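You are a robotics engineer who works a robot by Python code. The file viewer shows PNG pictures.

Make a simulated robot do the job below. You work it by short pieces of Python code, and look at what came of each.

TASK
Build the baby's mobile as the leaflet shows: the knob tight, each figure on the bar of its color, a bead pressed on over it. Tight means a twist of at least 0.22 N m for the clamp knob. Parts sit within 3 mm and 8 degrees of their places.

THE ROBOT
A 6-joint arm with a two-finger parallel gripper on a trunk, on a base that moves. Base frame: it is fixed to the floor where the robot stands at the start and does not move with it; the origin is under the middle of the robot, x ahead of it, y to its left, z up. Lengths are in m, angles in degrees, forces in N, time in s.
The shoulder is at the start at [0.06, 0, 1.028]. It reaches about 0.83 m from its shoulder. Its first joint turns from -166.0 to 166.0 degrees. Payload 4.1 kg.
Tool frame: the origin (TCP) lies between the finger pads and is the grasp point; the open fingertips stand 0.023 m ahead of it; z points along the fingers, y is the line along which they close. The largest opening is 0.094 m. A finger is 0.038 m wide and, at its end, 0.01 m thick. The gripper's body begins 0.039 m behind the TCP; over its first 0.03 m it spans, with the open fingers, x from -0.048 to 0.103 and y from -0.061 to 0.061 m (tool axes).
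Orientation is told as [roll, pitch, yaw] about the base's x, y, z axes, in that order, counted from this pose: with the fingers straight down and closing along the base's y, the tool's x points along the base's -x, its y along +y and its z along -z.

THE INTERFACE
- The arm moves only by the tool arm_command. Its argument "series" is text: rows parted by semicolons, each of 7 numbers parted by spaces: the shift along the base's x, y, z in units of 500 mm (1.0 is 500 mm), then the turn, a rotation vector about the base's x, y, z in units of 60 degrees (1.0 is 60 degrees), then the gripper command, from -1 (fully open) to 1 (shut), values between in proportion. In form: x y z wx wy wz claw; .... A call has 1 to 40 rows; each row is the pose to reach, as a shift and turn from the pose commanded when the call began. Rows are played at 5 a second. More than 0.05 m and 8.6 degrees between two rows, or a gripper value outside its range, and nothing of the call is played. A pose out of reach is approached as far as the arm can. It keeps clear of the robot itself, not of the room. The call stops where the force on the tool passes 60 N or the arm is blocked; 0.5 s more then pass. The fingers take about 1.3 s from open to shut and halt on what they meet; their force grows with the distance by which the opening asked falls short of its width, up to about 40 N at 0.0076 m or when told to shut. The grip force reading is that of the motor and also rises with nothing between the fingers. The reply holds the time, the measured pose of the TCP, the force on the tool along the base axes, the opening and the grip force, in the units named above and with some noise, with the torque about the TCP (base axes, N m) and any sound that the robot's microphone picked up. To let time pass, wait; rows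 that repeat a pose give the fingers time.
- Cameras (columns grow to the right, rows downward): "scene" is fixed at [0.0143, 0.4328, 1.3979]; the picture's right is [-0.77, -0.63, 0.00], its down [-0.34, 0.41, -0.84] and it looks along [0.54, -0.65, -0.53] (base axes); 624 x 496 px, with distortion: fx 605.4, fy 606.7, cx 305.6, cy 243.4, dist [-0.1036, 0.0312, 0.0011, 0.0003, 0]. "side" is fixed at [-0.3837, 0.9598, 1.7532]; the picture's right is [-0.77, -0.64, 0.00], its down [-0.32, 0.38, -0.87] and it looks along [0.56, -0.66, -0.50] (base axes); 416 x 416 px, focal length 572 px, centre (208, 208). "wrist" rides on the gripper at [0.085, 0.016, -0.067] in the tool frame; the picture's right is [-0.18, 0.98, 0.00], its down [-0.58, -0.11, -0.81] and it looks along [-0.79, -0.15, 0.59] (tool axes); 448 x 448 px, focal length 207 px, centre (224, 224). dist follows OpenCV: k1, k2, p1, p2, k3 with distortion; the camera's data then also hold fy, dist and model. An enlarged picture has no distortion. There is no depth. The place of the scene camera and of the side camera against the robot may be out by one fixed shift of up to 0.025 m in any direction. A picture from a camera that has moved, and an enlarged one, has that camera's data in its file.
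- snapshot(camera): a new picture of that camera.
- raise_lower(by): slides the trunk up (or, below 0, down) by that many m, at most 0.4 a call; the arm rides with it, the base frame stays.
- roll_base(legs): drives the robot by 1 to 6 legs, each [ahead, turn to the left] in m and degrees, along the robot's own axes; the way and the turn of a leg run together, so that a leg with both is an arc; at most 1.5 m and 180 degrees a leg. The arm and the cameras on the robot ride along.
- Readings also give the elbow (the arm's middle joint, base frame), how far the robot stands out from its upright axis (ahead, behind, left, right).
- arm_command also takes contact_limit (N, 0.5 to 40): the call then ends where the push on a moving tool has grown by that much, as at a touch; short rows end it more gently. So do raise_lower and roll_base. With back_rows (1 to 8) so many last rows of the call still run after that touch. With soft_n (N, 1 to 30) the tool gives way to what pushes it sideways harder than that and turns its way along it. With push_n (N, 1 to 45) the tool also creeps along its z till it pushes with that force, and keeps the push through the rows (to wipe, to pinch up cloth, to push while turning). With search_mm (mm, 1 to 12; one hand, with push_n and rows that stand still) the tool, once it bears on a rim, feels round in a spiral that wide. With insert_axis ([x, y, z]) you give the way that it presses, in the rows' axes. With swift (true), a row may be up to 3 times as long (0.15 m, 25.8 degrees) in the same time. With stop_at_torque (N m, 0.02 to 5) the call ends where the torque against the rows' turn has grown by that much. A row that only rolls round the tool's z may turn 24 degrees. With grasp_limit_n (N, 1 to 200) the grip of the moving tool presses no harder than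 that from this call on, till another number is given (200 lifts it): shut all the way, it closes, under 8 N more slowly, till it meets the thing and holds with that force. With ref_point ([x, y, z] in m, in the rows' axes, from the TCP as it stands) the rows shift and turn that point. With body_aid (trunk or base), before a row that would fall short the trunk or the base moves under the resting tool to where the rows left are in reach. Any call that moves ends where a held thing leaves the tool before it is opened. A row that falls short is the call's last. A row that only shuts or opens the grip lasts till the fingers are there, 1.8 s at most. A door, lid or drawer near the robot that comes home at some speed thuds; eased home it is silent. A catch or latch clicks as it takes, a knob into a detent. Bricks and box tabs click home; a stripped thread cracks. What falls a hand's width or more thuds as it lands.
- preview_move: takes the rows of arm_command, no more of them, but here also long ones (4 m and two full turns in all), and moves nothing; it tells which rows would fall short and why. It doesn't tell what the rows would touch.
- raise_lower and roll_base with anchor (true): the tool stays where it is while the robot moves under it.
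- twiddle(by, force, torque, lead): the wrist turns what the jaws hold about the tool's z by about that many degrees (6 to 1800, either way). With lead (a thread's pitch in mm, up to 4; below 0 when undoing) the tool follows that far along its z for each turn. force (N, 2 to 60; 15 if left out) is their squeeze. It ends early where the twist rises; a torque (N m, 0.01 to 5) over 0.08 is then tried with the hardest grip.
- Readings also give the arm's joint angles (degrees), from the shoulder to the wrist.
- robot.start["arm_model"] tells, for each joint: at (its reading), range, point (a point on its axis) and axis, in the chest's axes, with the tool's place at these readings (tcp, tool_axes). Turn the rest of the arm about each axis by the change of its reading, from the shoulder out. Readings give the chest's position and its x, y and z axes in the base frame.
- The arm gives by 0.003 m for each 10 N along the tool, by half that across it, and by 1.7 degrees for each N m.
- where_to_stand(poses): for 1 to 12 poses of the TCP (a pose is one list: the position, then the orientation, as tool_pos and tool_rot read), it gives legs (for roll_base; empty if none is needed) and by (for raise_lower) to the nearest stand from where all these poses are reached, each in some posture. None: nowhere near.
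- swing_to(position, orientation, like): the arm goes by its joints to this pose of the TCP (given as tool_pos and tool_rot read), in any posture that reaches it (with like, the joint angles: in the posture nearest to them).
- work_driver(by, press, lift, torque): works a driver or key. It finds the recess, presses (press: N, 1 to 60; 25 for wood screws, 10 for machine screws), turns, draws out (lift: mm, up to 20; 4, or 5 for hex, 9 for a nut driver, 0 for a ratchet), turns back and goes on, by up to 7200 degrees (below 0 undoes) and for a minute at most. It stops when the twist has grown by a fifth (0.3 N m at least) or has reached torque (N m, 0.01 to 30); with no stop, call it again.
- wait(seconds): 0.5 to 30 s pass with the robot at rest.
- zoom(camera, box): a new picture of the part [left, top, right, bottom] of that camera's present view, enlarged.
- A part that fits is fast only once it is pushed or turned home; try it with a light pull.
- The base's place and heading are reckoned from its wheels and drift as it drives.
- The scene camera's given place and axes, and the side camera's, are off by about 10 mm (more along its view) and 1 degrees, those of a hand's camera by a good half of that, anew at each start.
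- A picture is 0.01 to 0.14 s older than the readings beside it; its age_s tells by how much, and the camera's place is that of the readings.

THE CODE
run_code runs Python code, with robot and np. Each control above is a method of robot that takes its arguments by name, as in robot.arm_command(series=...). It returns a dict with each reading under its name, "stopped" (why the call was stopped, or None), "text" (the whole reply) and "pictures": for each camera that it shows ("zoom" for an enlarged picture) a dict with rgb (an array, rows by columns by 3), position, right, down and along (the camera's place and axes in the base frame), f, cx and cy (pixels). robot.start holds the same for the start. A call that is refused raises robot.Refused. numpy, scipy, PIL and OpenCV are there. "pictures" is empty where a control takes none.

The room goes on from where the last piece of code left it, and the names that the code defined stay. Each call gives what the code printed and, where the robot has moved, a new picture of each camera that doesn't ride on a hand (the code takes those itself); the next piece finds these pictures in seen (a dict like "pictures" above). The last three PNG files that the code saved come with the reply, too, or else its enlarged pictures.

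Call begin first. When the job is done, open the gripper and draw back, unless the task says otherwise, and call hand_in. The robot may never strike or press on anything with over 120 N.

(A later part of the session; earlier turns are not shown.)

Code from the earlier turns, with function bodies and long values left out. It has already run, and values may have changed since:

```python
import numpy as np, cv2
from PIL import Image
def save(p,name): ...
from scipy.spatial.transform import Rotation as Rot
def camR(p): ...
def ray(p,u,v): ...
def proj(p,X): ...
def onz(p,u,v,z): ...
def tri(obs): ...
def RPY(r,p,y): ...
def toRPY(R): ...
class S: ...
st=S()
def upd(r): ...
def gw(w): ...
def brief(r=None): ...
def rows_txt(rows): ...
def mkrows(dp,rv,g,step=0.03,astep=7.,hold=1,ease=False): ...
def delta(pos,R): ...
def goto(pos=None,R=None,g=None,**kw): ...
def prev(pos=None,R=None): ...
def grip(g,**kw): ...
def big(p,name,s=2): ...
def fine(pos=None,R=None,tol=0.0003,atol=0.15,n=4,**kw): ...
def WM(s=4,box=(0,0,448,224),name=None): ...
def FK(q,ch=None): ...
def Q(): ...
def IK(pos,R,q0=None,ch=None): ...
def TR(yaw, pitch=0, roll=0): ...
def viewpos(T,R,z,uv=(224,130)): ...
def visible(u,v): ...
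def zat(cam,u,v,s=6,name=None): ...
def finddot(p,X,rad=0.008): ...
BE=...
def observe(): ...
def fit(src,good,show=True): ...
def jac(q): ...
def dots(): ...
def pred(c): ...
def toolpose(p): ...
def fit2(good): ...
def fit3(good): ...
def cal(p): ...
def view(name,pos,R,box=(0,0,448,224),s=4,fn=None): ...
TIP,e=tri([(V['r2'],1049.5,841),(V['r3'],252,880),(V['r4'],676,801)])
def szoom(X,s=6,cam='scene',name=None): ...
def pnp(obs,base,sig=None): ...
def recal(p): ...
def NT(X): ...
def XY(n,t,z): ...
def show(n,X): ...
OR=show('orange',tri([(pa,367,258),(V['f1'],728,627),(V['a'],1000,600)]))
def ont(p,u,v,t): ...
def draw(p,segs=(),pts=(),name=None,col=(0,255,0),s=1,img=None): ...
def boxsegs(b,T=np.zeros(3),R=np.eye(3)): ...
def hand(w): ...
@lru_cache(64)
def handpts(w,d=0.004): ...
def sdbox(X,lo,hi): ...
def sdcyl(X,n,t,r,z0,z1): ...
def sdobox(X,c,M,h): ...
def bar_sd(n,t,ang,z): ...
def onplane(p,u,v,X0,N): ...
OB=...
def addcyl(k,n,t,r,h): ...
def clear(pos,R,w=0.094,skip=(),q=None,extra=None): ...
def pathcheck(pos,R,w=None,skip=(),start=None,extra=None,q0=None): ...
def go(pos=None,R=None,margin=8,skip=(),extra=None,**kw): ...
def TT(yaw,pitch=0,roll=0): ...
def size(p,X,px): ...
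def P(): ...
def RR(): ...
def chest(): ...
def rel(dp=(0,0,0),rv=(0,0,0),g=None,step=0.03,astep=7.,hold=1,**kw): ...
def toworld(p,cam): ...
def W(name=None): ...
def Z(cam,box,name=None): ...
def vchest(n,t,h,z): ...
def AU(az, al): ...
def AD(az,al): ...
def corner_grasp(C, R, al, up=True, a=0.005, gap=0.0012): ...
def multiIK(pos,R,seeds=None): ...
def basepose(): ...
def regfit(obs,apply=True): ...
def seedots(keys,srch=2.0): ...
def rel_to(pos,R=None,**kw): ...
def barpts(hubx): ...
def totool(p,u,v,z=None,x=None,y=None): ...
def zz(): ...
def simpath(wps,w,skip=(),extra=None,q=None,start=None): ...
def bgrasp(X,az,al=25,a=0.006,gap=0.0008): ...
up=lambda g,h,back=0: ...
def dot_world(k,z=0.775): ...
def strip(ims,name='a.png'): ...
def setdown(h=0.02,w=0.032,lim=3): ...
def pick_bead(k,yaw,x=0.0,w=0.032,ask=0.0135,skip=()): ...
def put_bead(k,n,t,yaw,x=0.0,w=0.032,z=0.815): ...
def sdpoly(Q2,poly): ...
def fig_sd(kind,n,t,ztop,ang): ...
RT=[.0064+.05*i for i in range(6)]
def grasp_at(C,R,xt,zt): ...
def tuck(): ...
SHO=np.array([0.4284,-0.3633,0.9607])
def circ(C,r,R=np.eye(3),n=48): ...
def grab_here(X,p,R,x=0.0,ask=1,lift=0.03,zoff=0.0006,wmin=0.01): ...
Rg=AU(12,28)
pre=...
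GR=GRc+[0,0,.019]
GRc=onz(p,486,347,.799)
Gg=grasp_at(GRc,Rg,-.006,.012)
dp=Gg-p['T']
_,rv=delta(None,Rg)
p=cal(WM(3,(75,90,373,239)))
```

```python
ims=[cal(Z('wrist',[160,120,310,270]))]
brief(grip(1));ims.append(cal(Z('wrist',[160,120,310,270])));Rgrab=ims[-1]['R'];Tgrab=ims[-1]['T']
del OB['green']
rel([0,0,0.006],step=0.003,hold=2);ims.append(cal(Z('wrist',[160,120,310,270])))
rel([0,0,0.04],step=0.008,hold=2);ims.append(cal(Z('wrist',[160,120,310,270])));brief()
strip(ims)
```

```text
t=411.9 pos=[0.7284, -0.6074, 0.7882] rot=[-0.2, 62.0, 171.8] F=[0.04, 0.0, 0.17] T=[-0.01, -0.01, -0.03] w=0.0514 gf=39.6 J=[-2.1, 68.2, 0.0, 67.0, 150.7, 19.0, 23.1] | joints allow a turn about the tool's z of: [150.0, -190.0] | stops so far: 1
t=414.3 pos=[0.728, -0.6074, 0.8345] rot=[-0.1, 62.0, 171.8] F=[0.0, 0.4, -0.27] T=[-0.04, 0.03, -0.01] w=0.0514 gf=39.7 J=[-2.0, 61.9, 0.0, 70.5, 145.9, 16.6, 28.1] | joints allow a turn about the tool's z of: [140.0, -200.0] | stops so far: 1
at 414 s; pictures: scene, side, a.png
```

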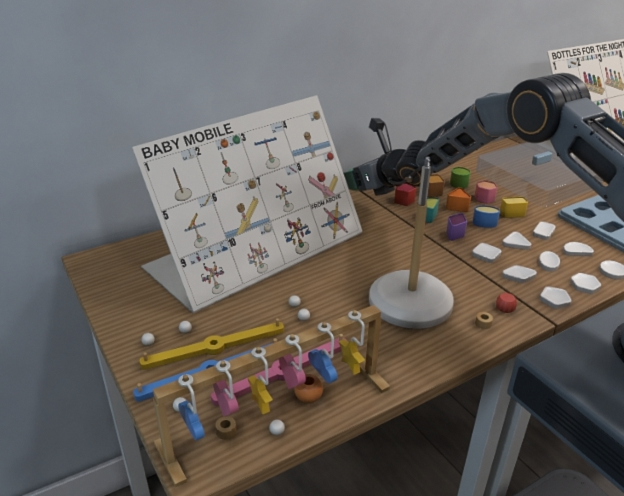

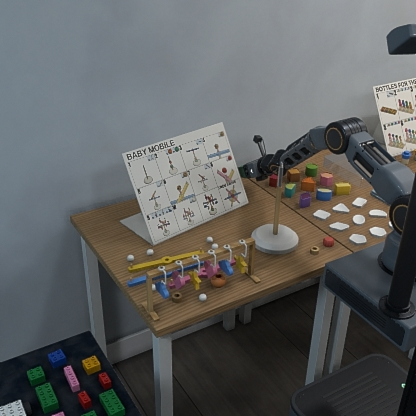

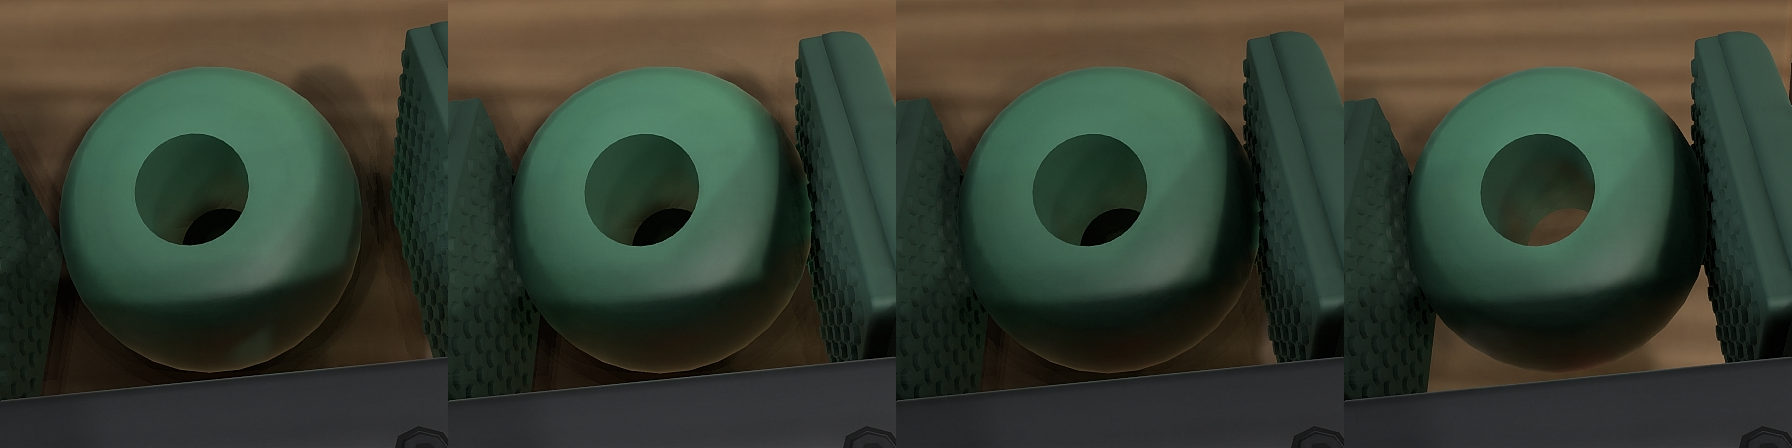

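```python
def inhand(p,uv,z):
    X=onz(p,*uv,z);return p['R'].T@(X-p['T'])
Ht=inhand(ims[1],(194,190),.799);Ax=Rgrab.T@[0,0,1.];print(Ht*1000,Ax)
def cylpts(top,ax,r,h):
    u=np.cross(ax,[0,1,0.]);u/=np.linalg.norm(u);v=np.cross(ax,u)
    return np.array([top-ax*hh+r*(np.cos(a)*u+np.sin(a)*v) for hh in np.linspace(0,h,4) for a in np.linspace(0,6.28,24)])
st.held=cylpts(Ht,Ax,.027,.039)
def Rfor(az,Rg): # same tilt as at the grasp, new azimuth
    z=NT(Rg[:,2]);a0=np.degrees(np.arctan2(z[1],z[0]));return Rot.from_euler('z',az-a0,degrees=True).as_matrix()@Rg
Rt=Rfor(75,Rgrab);fw=XY(np.cos(np.radians(75)),np.sin(np.radians(75)),0)
def tcp_for(top,R): return np.array(top)-R@Ht
wps=[(XY(.80,-.35,.89),Rfor(22,Rgrab)),(XY(.68,-.35,1.02),Rfor(35,Rgrab)),(XY(.56,-.31,1.10),Rfor(60,Rgrab)),(tcp_for(TIP+[0,0,.05]-fw*.05,Rt),Rt)]
simpath(wps,.052,extra=st.held)
for pos,R in wps: go(pos,R,step=0.015,astep=3,hold=2)
brief()
p=cal(WM(3,(150,0,299,298)));draw(p,[circ(p['T']+p['R']@Ht,.0087),circ(TIP,.003),circ(SHO,.0076)],name='a.png');
```

```text
[11.662   0.1281  1.0916] [ 0.8829 -0.0019 -0.4696]
[ 0.8  -0.35  0.89] [  3.  46.  92. 125.  28.  39.] 0.0 [(29.9, 'leaflet', 'rail'), (34.3, 'toys', 'rail'), (53.2, 'table', 'held')]
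[ 0.68 -0.35  1.02] [  8.  16. 114.  95.  38.  60.] 0.0 [(54.7, 'leaflet', 'tip-1'), (70.9, 'toys', 'tip1'), (110.1, 'table', 'held')]
[ 0.56 -0.31  1.1 ] [ 11.  -2. 122.  72.  62.  70.] 0.0 [(77.6, 'rod', 'tip-1'), (181.4, 'leaflet', 'held'), (196.2, 'toys', 'held')]
[ 0.5088 -0.2572  1.0823] [  5.  -4. 127.  70.  68.  64.] 0.0 [(18.1, 'rod', 'held'), (234.2, 'table', 'upper'), (243.5, 'toys', 'upper')]
t=423.3 pos=[0.4086, -0.4179, 1.0816] rot=[-0.3, 62.3, -125.1] F=[0.09, 0.2, -0.65] T=[0.02, 0.02, 0.0] w=0.0514 gf=39.2 J=[5.3, -4.1, 0.0, 127.5, 70.5, 68.0, 63.0] | joints allow a turn about the tool's z of: [110.0, -230.0] | stops so far: 1
at 423 s; pictures: scene, side, a.png
```

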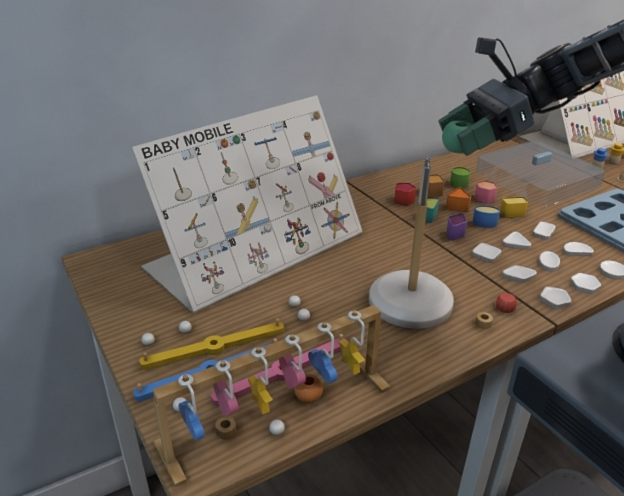

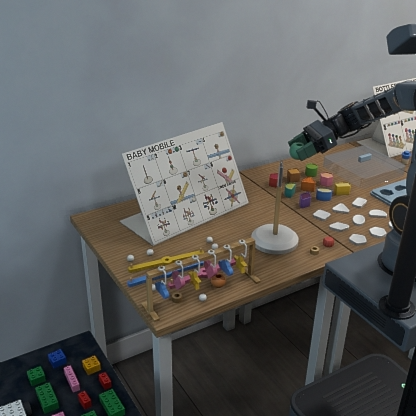

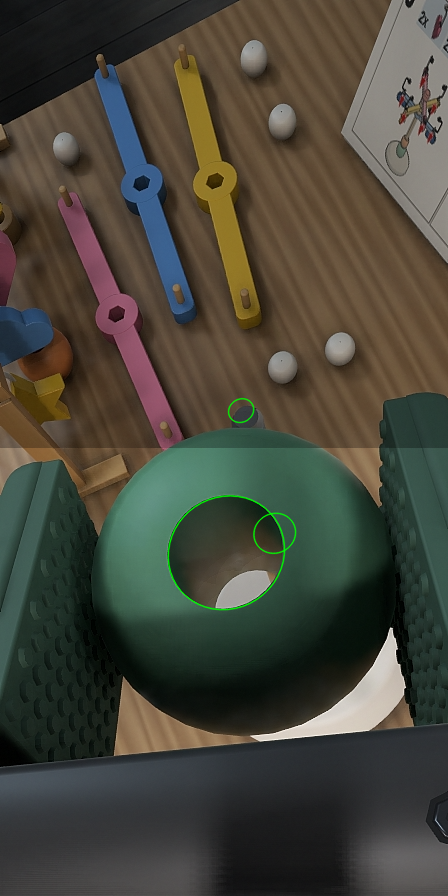

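```python
regfit(seedots(['b1','b2','b4'],1.0),apply=False)
def wz(X,s=6,name=None):
    w=cal(W());u,v=proj(w,X)[0];return cal(zat('wrist',u,v,s,name))
p=wz(TIP);draw(p,[circ(TIP,.003)],name='a.png',s=2);print(proj(p,TIP)*2)
```

```text
reg [ 0.1988 -1.2705] 0.16 [-0.1 -0.1 -0.1 -0.2  0.3  0.3]
[[444.1562 448.6673]]
at 423 s; pictures: a.png
```

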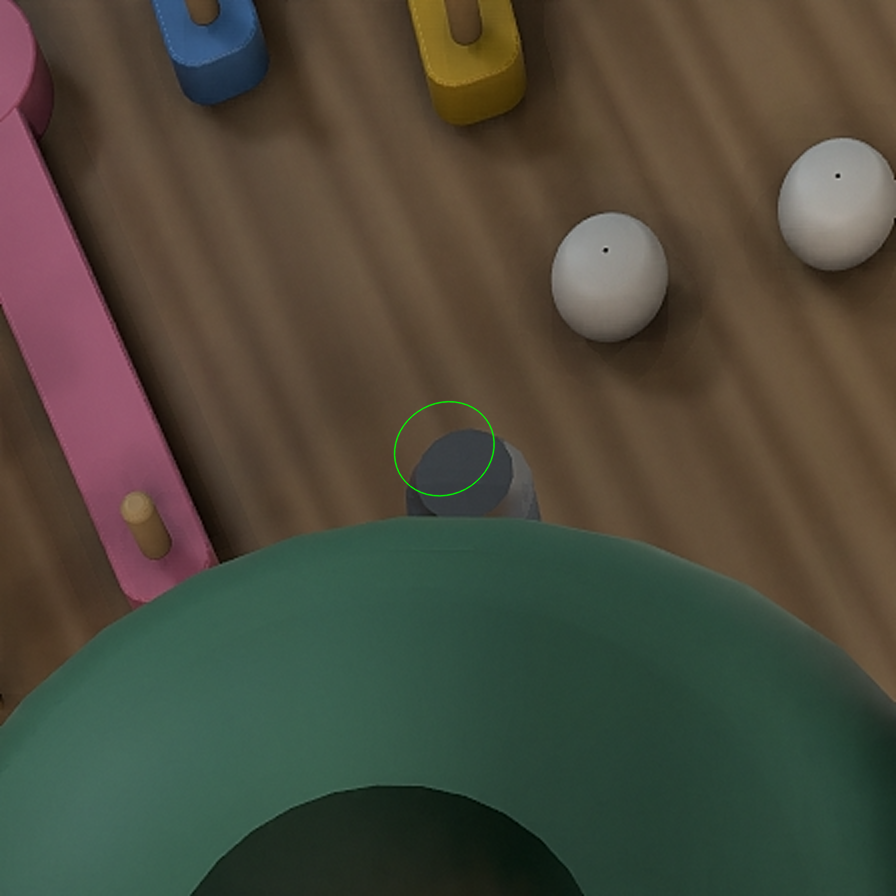

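```python
Xt=onz(p,463/2,474/2,TIP[2]);print((Xt-TIP)*1000)
dp=Xt+[0,0,.039+.006]-(p['T']+p['R']@Ht)
_,rv=delta(None,Rt);print(dp,rv,p['R']@Ax)
rel(dp,step=0.008,hold=3);brief()
w=wz(TIP+[0,0,.04]);s=szoom(TIP+[0,0,.015])
im1=draw(w,[circ(w['T']+w['R']@Ht,.0087),circ(Xt,.003)],s=2)
im2=draw(s,[np.array([TIP+[0,0,.06],TIP-[0,0,.05]]),circ(TIP+[0,0,.045],.0087)],s=2)
Image.fromarray(im1).save('a.png');Image.fromarray(im2).save('b.png')
```

```text
[-0.2447 -2.0553  0.    ]
[ 0.0292  0.0408 -0.0037] [-0.2722  0.147   0.1441] [-0.0031 -0.0046  1.    ]
t=425.4 pos=[0.4382, -0.3742, 1.0776] rot=[-0.4, 62.4, -125.4] F=[0.23, 0.11, -0.75] T=[0.01, 0.04, 0.0] w=0.0514 gf=39.7 J=[-3.6, -1.5, 0.0, 125.5, 74.7, 60.7, 64.8] | joints allow a turn about the tool's z of: [100.0, -230.0] | stops so far: 1
at 425 s; pictures: scene, side, a.png, b.png
```

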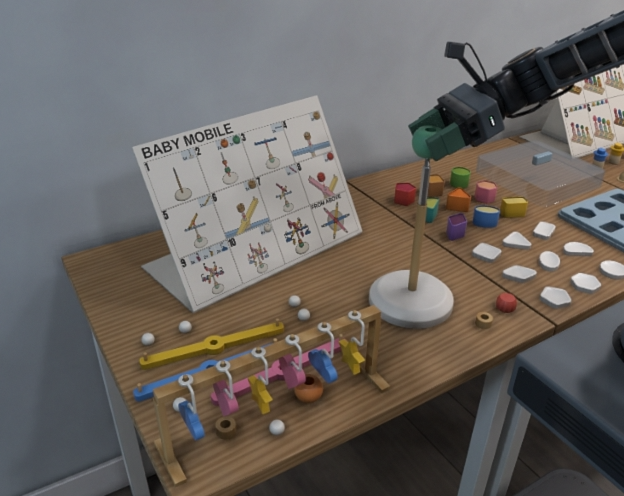

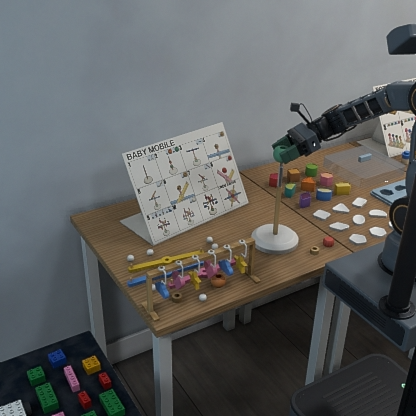

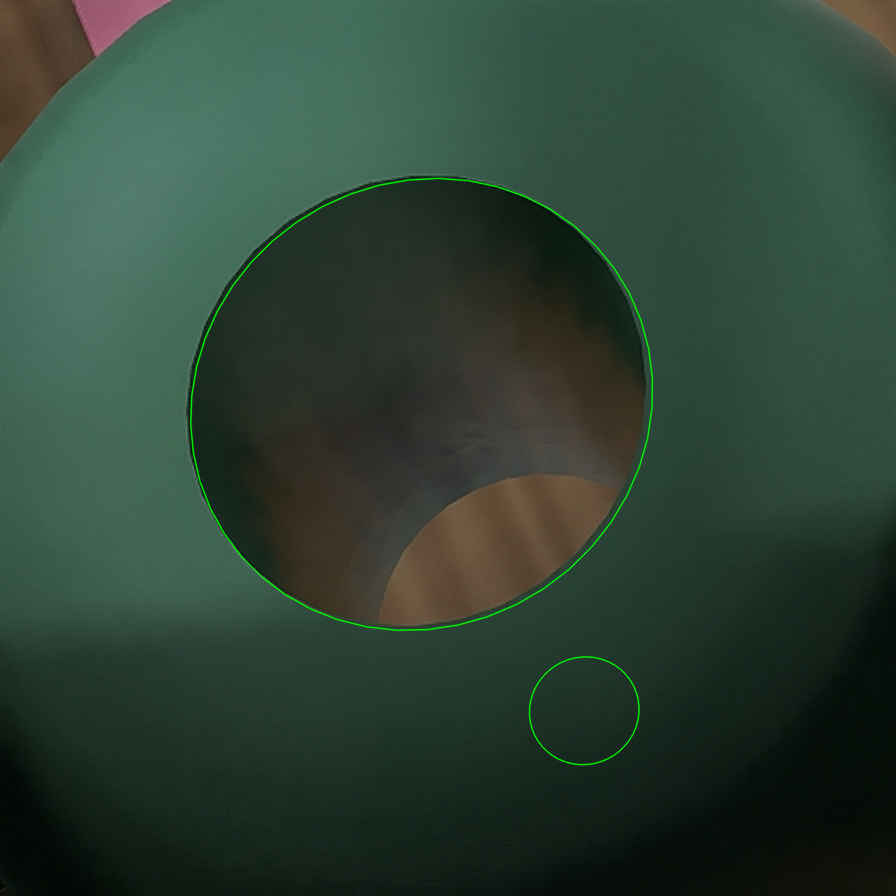

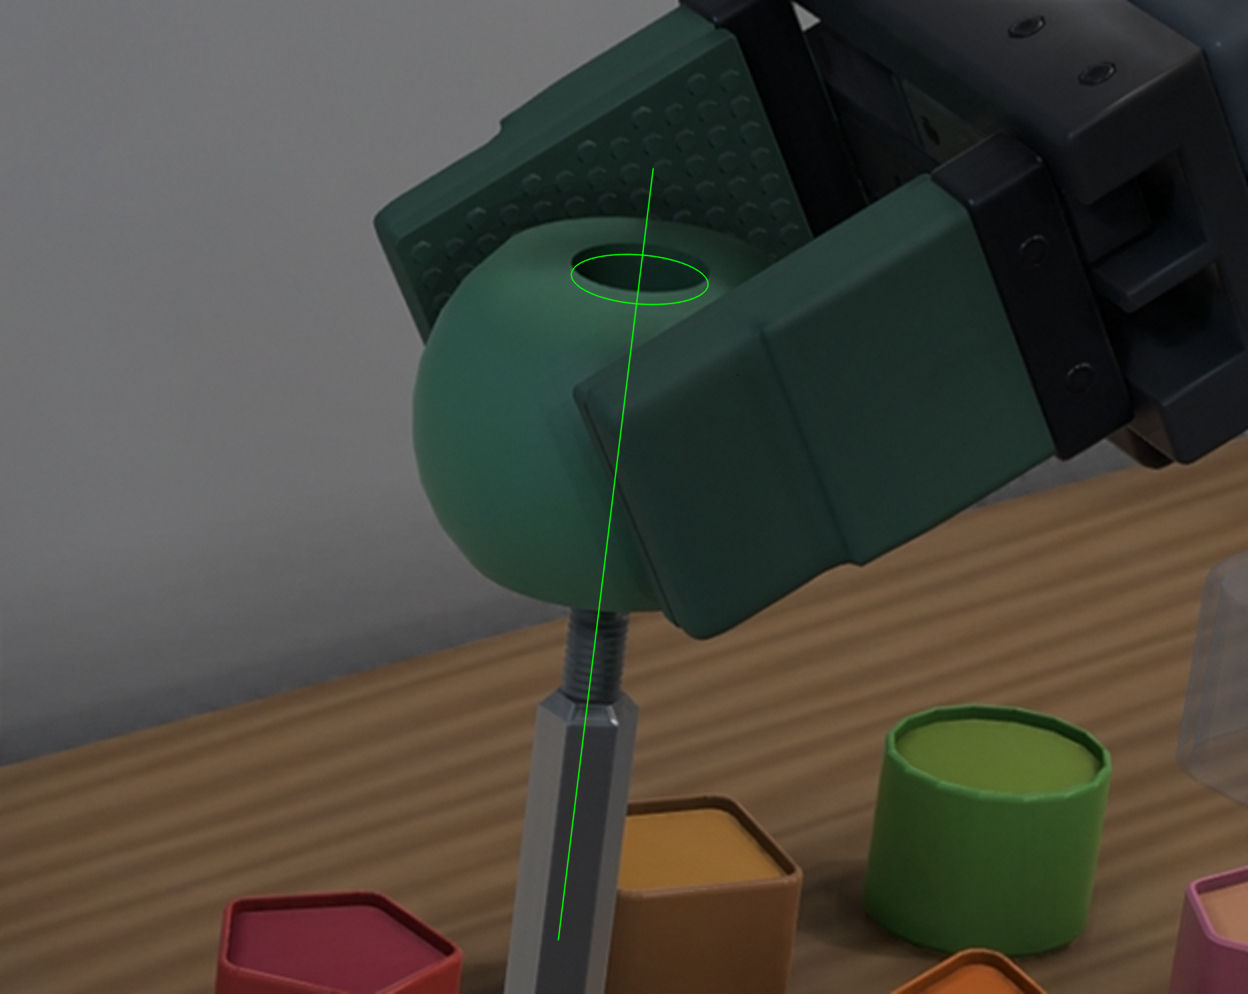

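```python
brief(rel([0,0,-0.043],step=0.002,contact_limit=2.5,hold=3))
w=wz(TIP);s=szoom(TIP)
im1=draw(w,[circ(w['T']+w['R']@Ht,.0087),circ(Xt,.003)],s=2,name='a.png')
im2=draw(s,[np.array([TIP+[0,0,.06],TIP-[0,0,.05]]),circ(TIP+[0,0,.003],.0087)],name='b.png');print(w['T']+w['R']@Ht-Xt)
```

```text
t=430.6 pos=[0.4396, -0.3768, 1.0349] rot=[-0.4, 62.3, -125.3] F=[0.49, 0.0, -0.5] T=[0.01, -0.01, 0.01] w=0.0514 gf=40.0 J=[-3.5, 3.1, 0.0, 128.7, 79.0, 59.1, 55.9] | joints allow a turn about the tool's z of: [110.0, -220.0] | stops so far: 1
[0.0011 0.0009 0.0024]
at 431 s; pictures: scene, side, a.png, b.png
```

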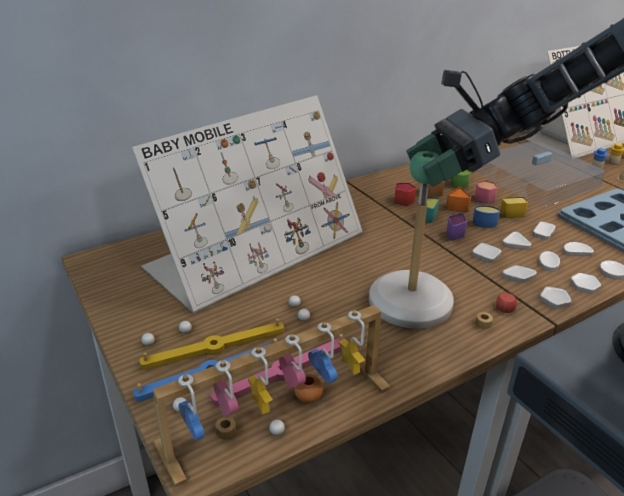

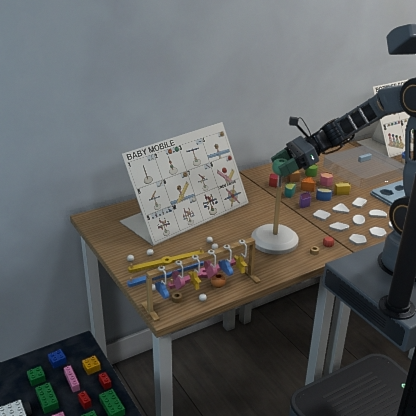

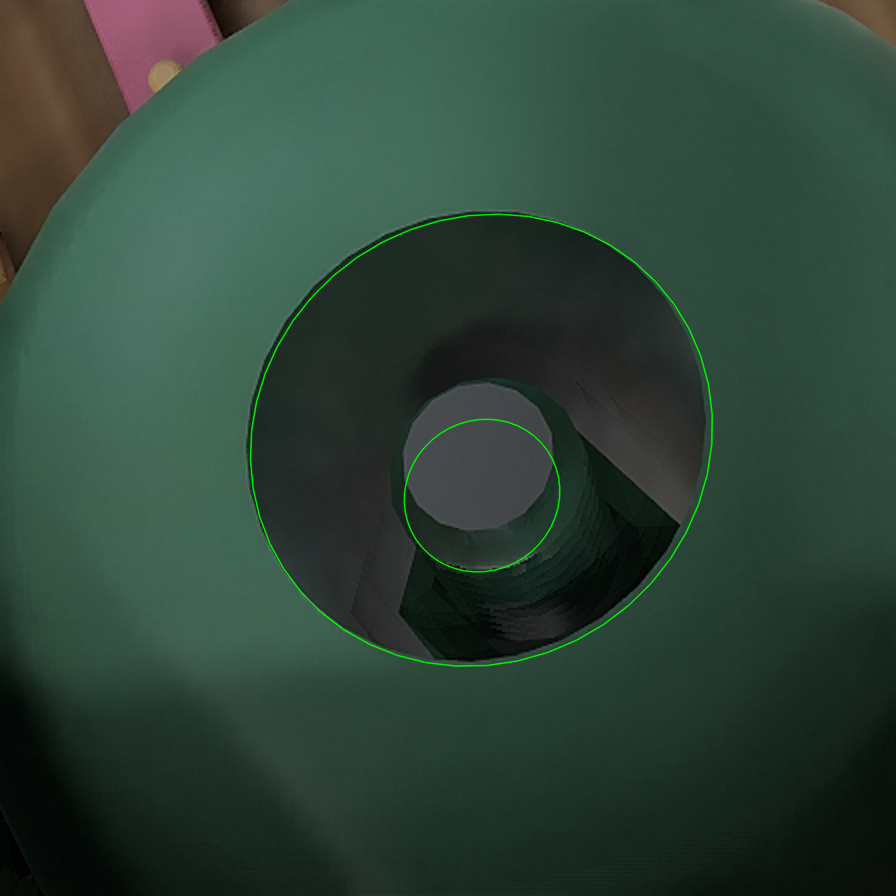

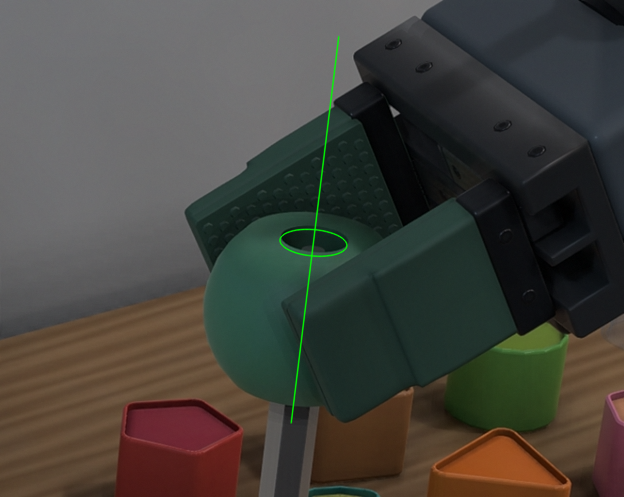

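```python
ims=[]
for d in(0.06,0.07,0.06):
    r=rel([0,0,-d],step=0.004,contact_limit=3,hold=3);brief()
    ims.append(szoom(np.r_[TIP[:2],P()[2]])['rgb'][:,100:524])
    if r['stopped']: break
strip(ims);Z('wrist',[160,100,310,250],'b.png');
```

```text
t=434.4 pos=[0.4388, -0.3742, 0.9743] rot=[-0.3, 62.3, -125.2] F=[0.58, -0.9, -0.87] T=[-0.03, 0.0, 0.0] w=0.0514 gf=39.4 J=[-3.6, 11.1, 0.0, 131.9, 86.0, 57.5, 42.8] | joints allow a turn about the tool's z of: [130.0, -210.0] | stops so far: 1
t=438.8 pos=[0.4387, -0.375, 0.9049] rot=[-0.3, 62.3, -125.3] F=[-0.01, -0.01, -0.48] T=[-0.02, 0.0, 0.0] w=0.0514 gf=40.0 J=[-3.5, 22.8, 0.0, 132.6, 93.9, 57.5, 28.1] | joints allow a turn about the tool's z of: [140.0, -200.0] | stops so far: 1
t=442.6 pos=[0.4385, -0.3773, 0.8449] rot=[-0.4, 62.3, -125.3] F=[-0.35, -0.04, -0.38] T=[0.02, -0.02, 0.03] w=0.0514 gf=39.3 J=[-3.4, 34.1, 0.0, 130.7, 99.6, 58.7, 17.1] | joints allow a turn about the tool's z of: [150.0, -190.0] | stops so far: 1
at 443 s; pictures: scene, side, a.png, b.png
```

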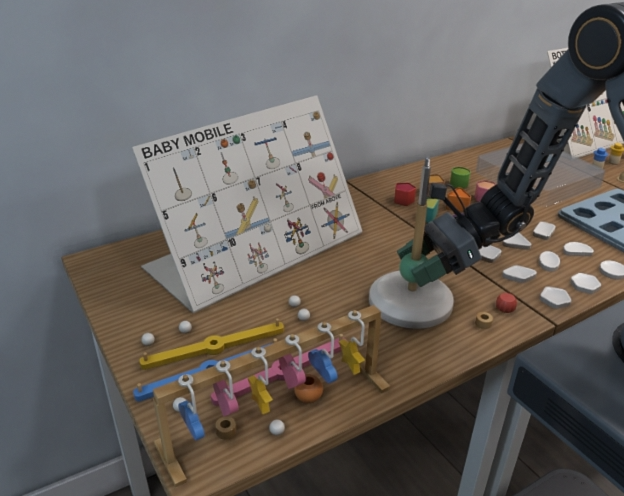

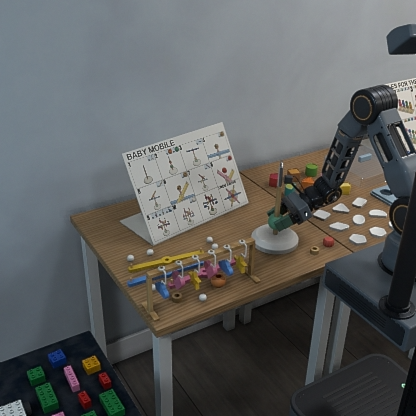

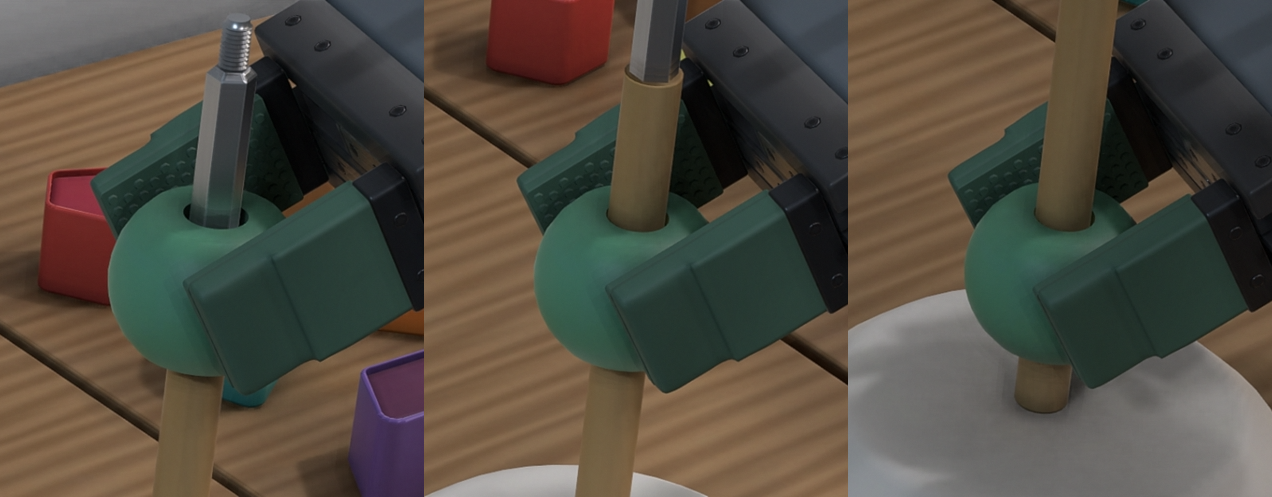

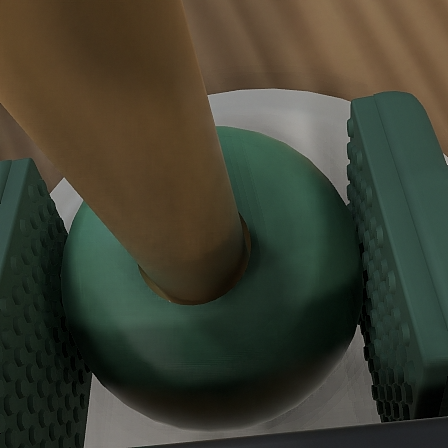

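```python
st.held=None
setdown(h=0.035,w=0.07)
rel(-0.065*RR()[:,2],step=0.008)
OB['rod']=lambda X:np.minimum.reduce([sdcyl(X,.5236,-.2028,.008,.76,1.043),sdcyl(X,.5236,-.2028,.076,.76,.79),sdcyl(X,.5236,-.2028,.027,.76,.83)])
szoom(np.r_[TIP[:2],.82],4,name='a.png')
Ro=AU(0,20);Go=XY(.4075,.0731,.7868)
wps1=[(XY(.50,-.30,1.0),AU(65,35)),(XY(.51,-.36,1.12),TT(-120,0)),(XY(.50,-.36,1.13),TT(0,0)),(XY(.42,-.10,1.14),TT(90,0)),(XY(.38,.04,1.06),TT(178,0)),(XY(.35,.07,.95),AU(0,45)),(XY(.335,.0731,.85),AU(0,22)),(XY(.34,.0731,.80),Ro)]
simpath(wps1+[(XY(.36,.0731,.7868),Ro),(Go,Ro)],.05,skip=['orange']);
```

```text
touch [ 0.5227 -0.208   0.82  ]
[ 0.5 -0.3  1. ] [ 10.  -1. 137.  72.  57.  54.] 0.0 [(33.1, 'rod', 'tip-1'), (69.1, 'knob', 'box'), (75.5, 'table', 'tip1')]
[ 0.51 -0.36  1.12] [ -3.  -3. 103.   0.  80. 123.] 0.0 [(64.6, 'rod', 'tip-1'), (205.8, 'knob', 'tip-1'), (212.3, 'sp1', 'tip-1')]
[ 0.5  -0.36  1.13] [ -4.  -5. 103.   0.  82.   3.] 0.0 [(126.0, 'rod', 'tip1'), (234.2, 'table', 'upper'), (243.5, 'toys', 'upper')]
[ 0.42 -0.1   1.14] [-47.   2.  94.   0.  84. -44.] 0.0 [(74.1, 'rod', 'tip-1'), (231.2, 'rack', 'tip1'), (234.2, 'table', 'upper')]
[0.38 0.04 1.06] [ -62.   20.   85.    0.   76. -116.] 0.0 [(130.5, 'rod', 'tip-1'), (138.0, 'rack', 'tip1'), (143.5, 'fig0', 'tip1')]
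[0.35 0.07 0.95] [-82.  27. 104. -56.  57. -64.] 0.0 [(37.6, 'fig1', 'tip1'), (37.6, 'fig2', 'tip-1'), (41.7, 'fig0', 'tip1')]
[0.335  0.0731 0.85  ] [-88.  47. 103. -81.  70. -32.] 0.0 [(19.9, 'fig2', 'tip-1'), (21.4, 'fig1', 'tip1'), (30.0, 'fig0', 'tip1')]
[0.34   0.0731 0.8   ] [-88.  55. 100. -84.  71. -26.] 0.0 [(14.3, 'table', 'tip1'), (14.7, 'fig1', 'tip1'), (20.7, 'fig2', 'tip-1')]
[0.36   0.0731 0.7868] [-86.  58.  99. -86.  70. -25.] 0.0 [(1.1, 'table', 'tip1'), (11.2, 'fig1', 'tip1'), (23.9, 'fig2', 'tip-1')]
[0.4075 0.0731 0.7868] [-80.  58.  97. -91.  67. -27.] 0.0 [(-0.0, 'fig2', 'fin-1'), (1.1, 'table', 'tip1'), (2.8, 'fig1', 'rail')]
at 451 s; pictures: scene, side, a.png
```

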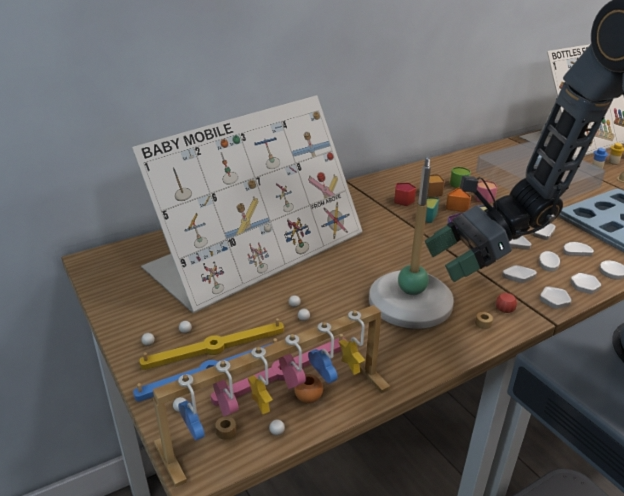

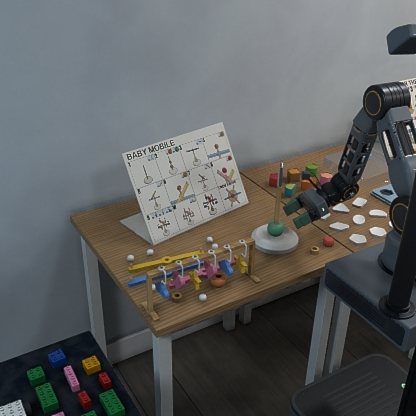

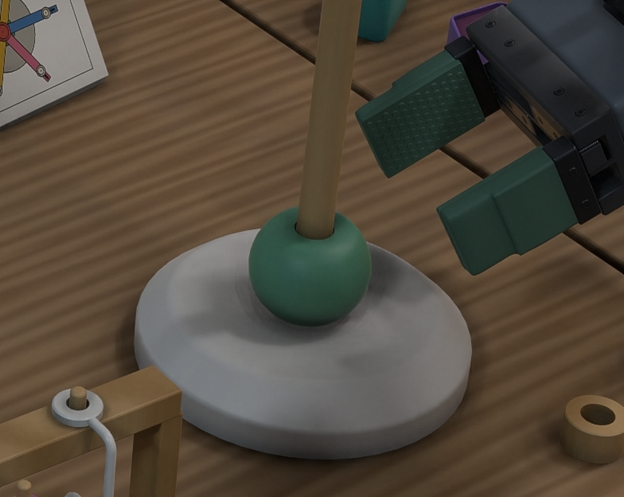

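```python
for pos,R in wps1[:5]: go(pos,R,astep=6)
grip(gw(0.05))
for pos,R in wps1[5:]: go(pos,R,step=0.012,astep=3,hold=2)
brief()
p=cal(WM(3,(75,0,373,298)))
PG=[XY(.4122,t,.8935) for t in RT]
draw(p,[circ(OR,.0087),circ(OR-[0,0,.0155],.02)]+[circ(X,.009) for X in PG[:4]],pts=[BE['b3']],name='a.png')
s=szoom(XY(.37,.073,.80),3.5);draw(s,[sg for k,b in hand(.05).items() for sg in boxsegs(b,p['T'],p['R']) if k in('tip1','tip-1','box','rail')],name='b.png',s=1.5);
```

```text
t=475.4 pos=[0.3622, -0.0471, 0.802] rot=[0.5, 69.8, 161.0] F=[0.15, 0.31, -0.34] T=[0.02, 0.0, 0.02] w=0.0502 gf=0.1 J=[-88.2, 55.3, 0.0, 99.9, -83.5, 70.7, -26.5] | joints allow a turn about the tool's z of: [190.0, -140.0] | stops so far: 1
at 475 s; pictures: scene, side, a.png, b.png
```

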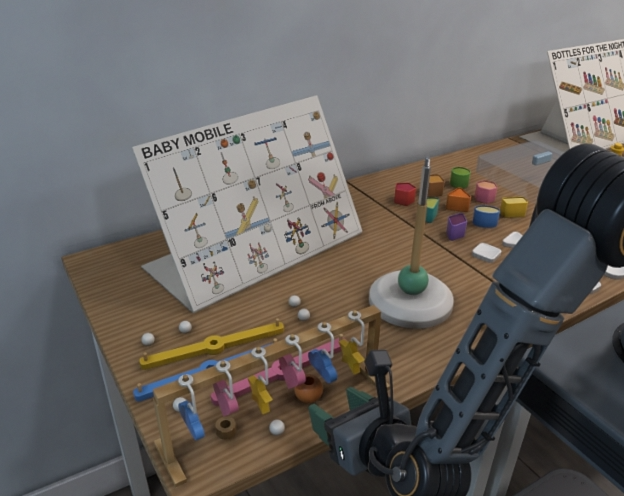

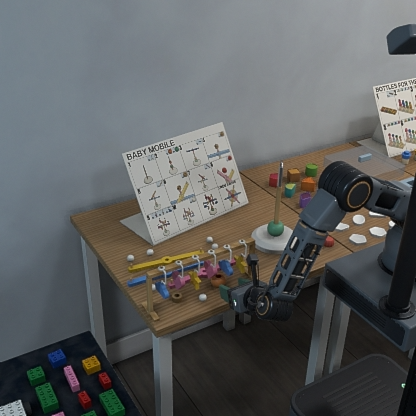

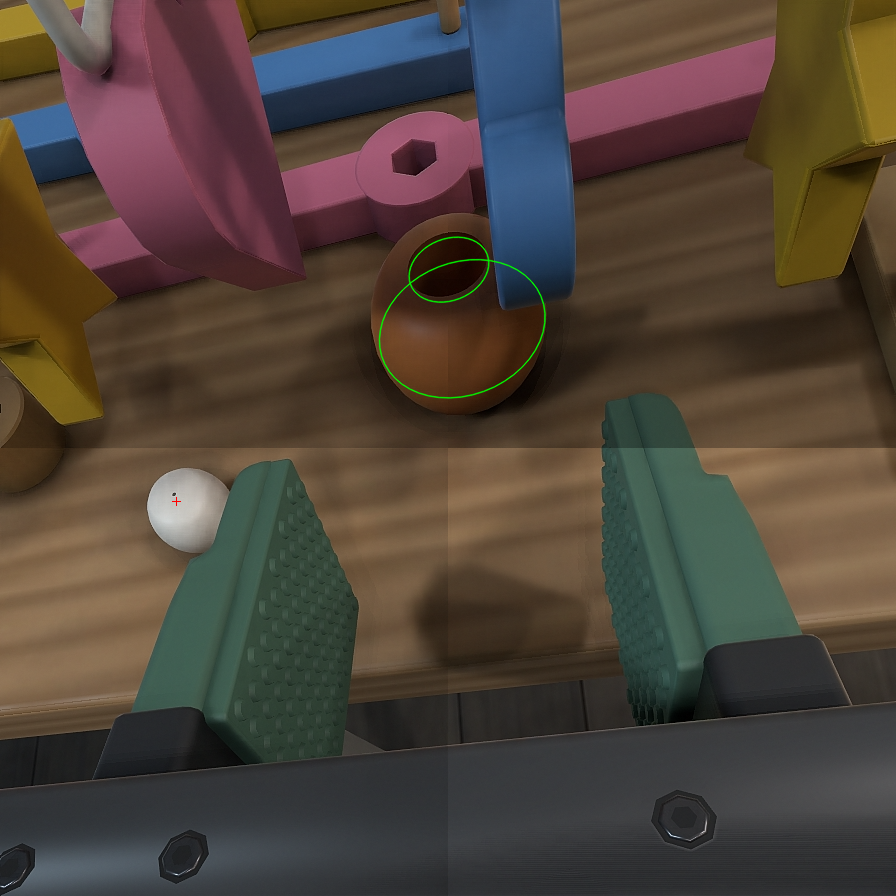

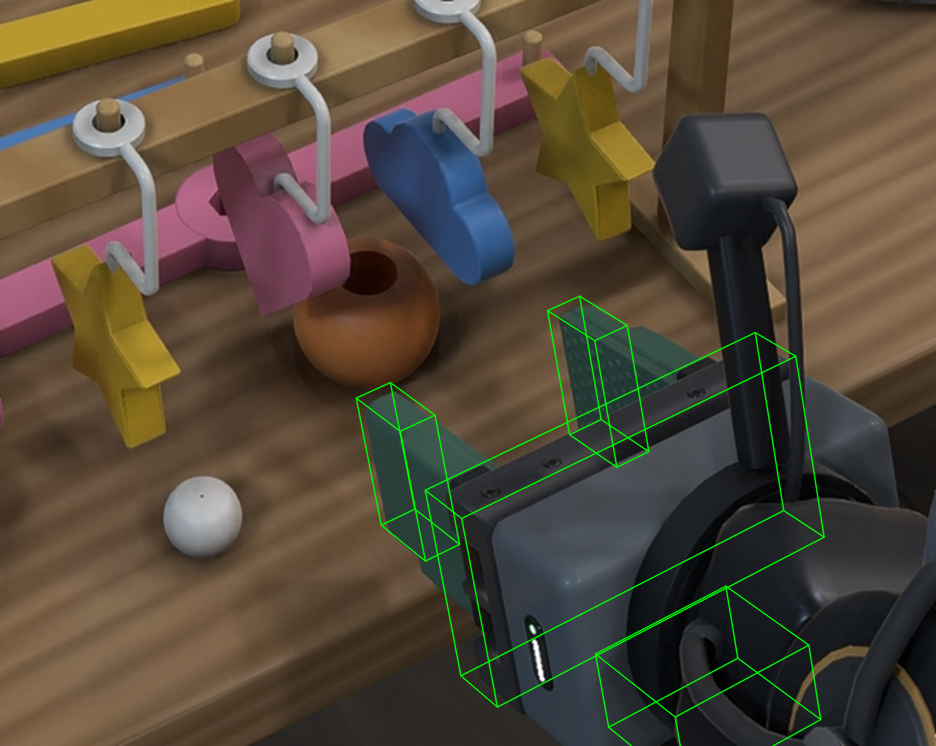

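```python
X=onz(p,174.3,494.5,.775);print(NT(X-BE['b3'])*1000, NT(onz(p,449,264,.7907)-OR)*1000)
st.td=st.td-np.r_[(X-BE['b3'])[:2],0]*0.8
w=cal(W());dp=XY(.352,.0731,.795)-w['T'];_,rv=delta(None,Ro);rel(dp,rv,step=0.004)
r=rel([0,0,-0.014],step=0.002,contact_limit=3);print(r['stopped'] is not None,NT(P()))
rel([0,0,0.001],hold=2)
w=cal(W());d=NT(Go-w['T']);print(d)
r=rel(XY(d[0]-0.02,d[1],0),step=0.003,contact_limit=2.5,hold=2);brief()
p=cal(WM(3,(75,0,373,298)));draw(p,[circ(OR,.0087),circ(OR-[0,0,.0155],.02)],pts=[BE['b3']],name='a.png')
s=szoom(XY(.39,.073,.80),4,name='b.png');print(NT(p['T']))
```

```text
[ 2.0814  0.6446 -0.0033] [ 1.4064 -0.1994 -0.0186]
True [0.3506 0.0736 0.7861]
[ 0.0567 -0.001  -0.0001]
t=482.2 pos=[0.4085, -0.0661, 0.7882] rot=[-0.7, 70.0, 159.3] F=[0.26, -0.57, 0.49] T=[-0.01, 0.03, 0.01] w=0.0502 gf=0.2 J=[-81.9, 57.9, 0.0, 97.8, -89.3, 68.4, -25.7] | joints allow a turn about the tool's z of: [190.0, -140.0] | stops so far: 1
[0.3885 0.0715 0.7879]
at 482 s; pictures: scene, side, a.png, b.png
```

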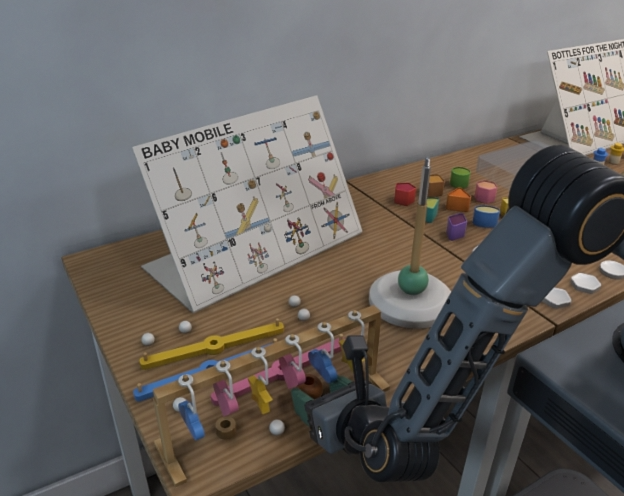

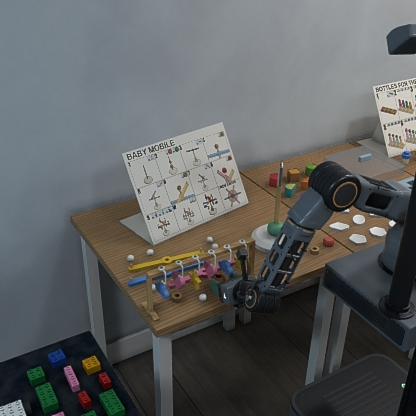

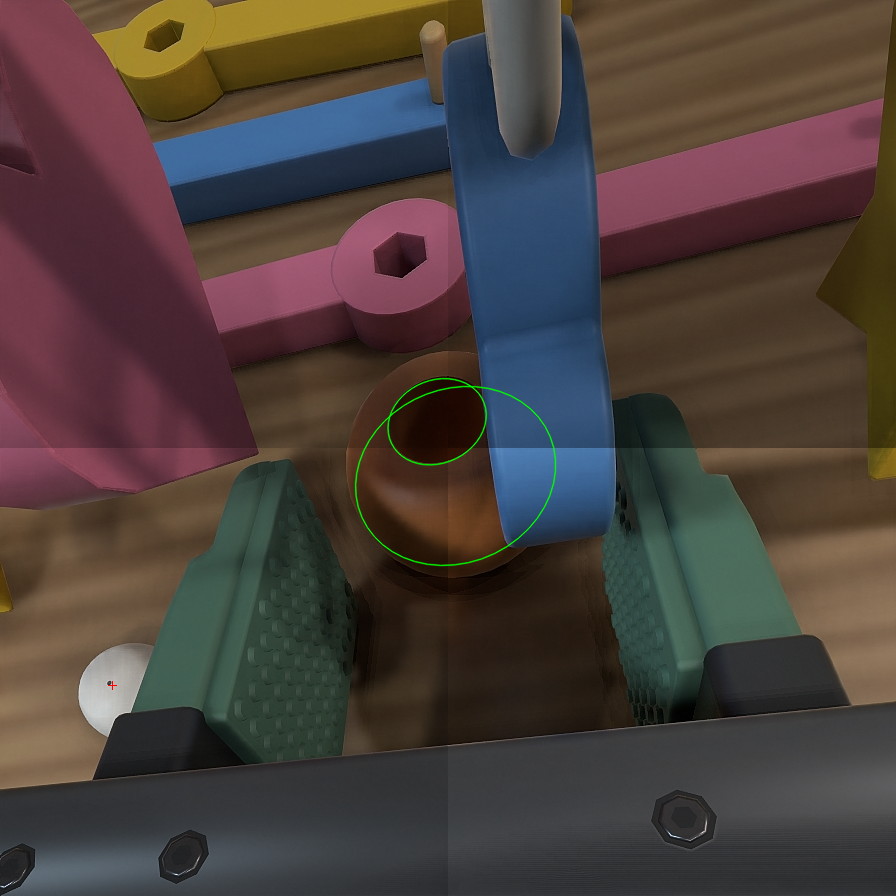

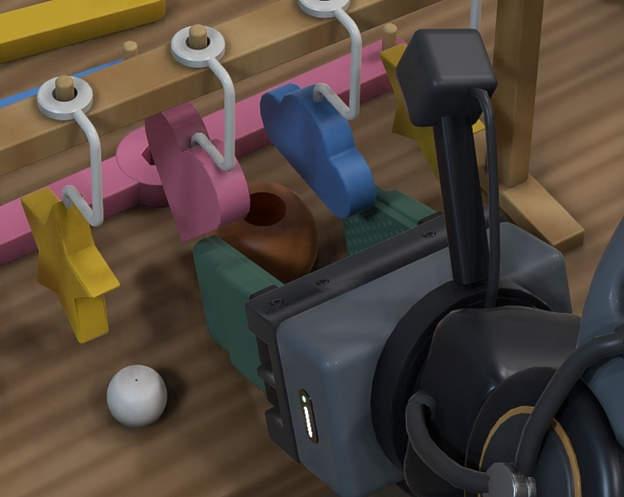

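```python
r=rel(XY(0,0.0012,-0.001),hold=1)
r=rel(XY(0.019,0,0),step=0.002,contact_limit=2.5,hold=2);brief()
p=cal(WM(3,(75,0,373,298)));draw(p,[circ(OR,.0087),circ(OR-[0,0,.0155],.02)],pts=[BE['b3']],name='a.png')
s=szoom(XY(.39,.073,.80),4,name='b.png');print(NT(p['T']),p['R'].T@(OR-[0,0,.0155]-p['T'])*1000)
```

```text
t=484.8 pos=[0.4205, -0.0685, 0.785] rot=[-0.6, 70.0, 159.4] F=[0.1, 0.7, 0.3] T=[-0.01, -0.03, -0.04] w=0.0502 gf=0.0 J=[-80.4, 58.4, 0.0, 96.9, -90.3, 67.8, -26.2] STOPPED: stopped in row 8: the force on the tool changed by as much as was asked; the commanded pose now lies on the row's line, as far along as the tool got | joints allow a turn about the tool's z of: [190.0, -140.0] | stops so far: 1 | stopped in row 8: the force on the tool changed by as much as was asked; the commanded pose now lies on the row's line, as far along as the tool got
[0.3996 0.0733 0.7857] [-1.8154  0.1313 25.6774]
at 485 s; pictures: scene, side, a.png, b.png
```

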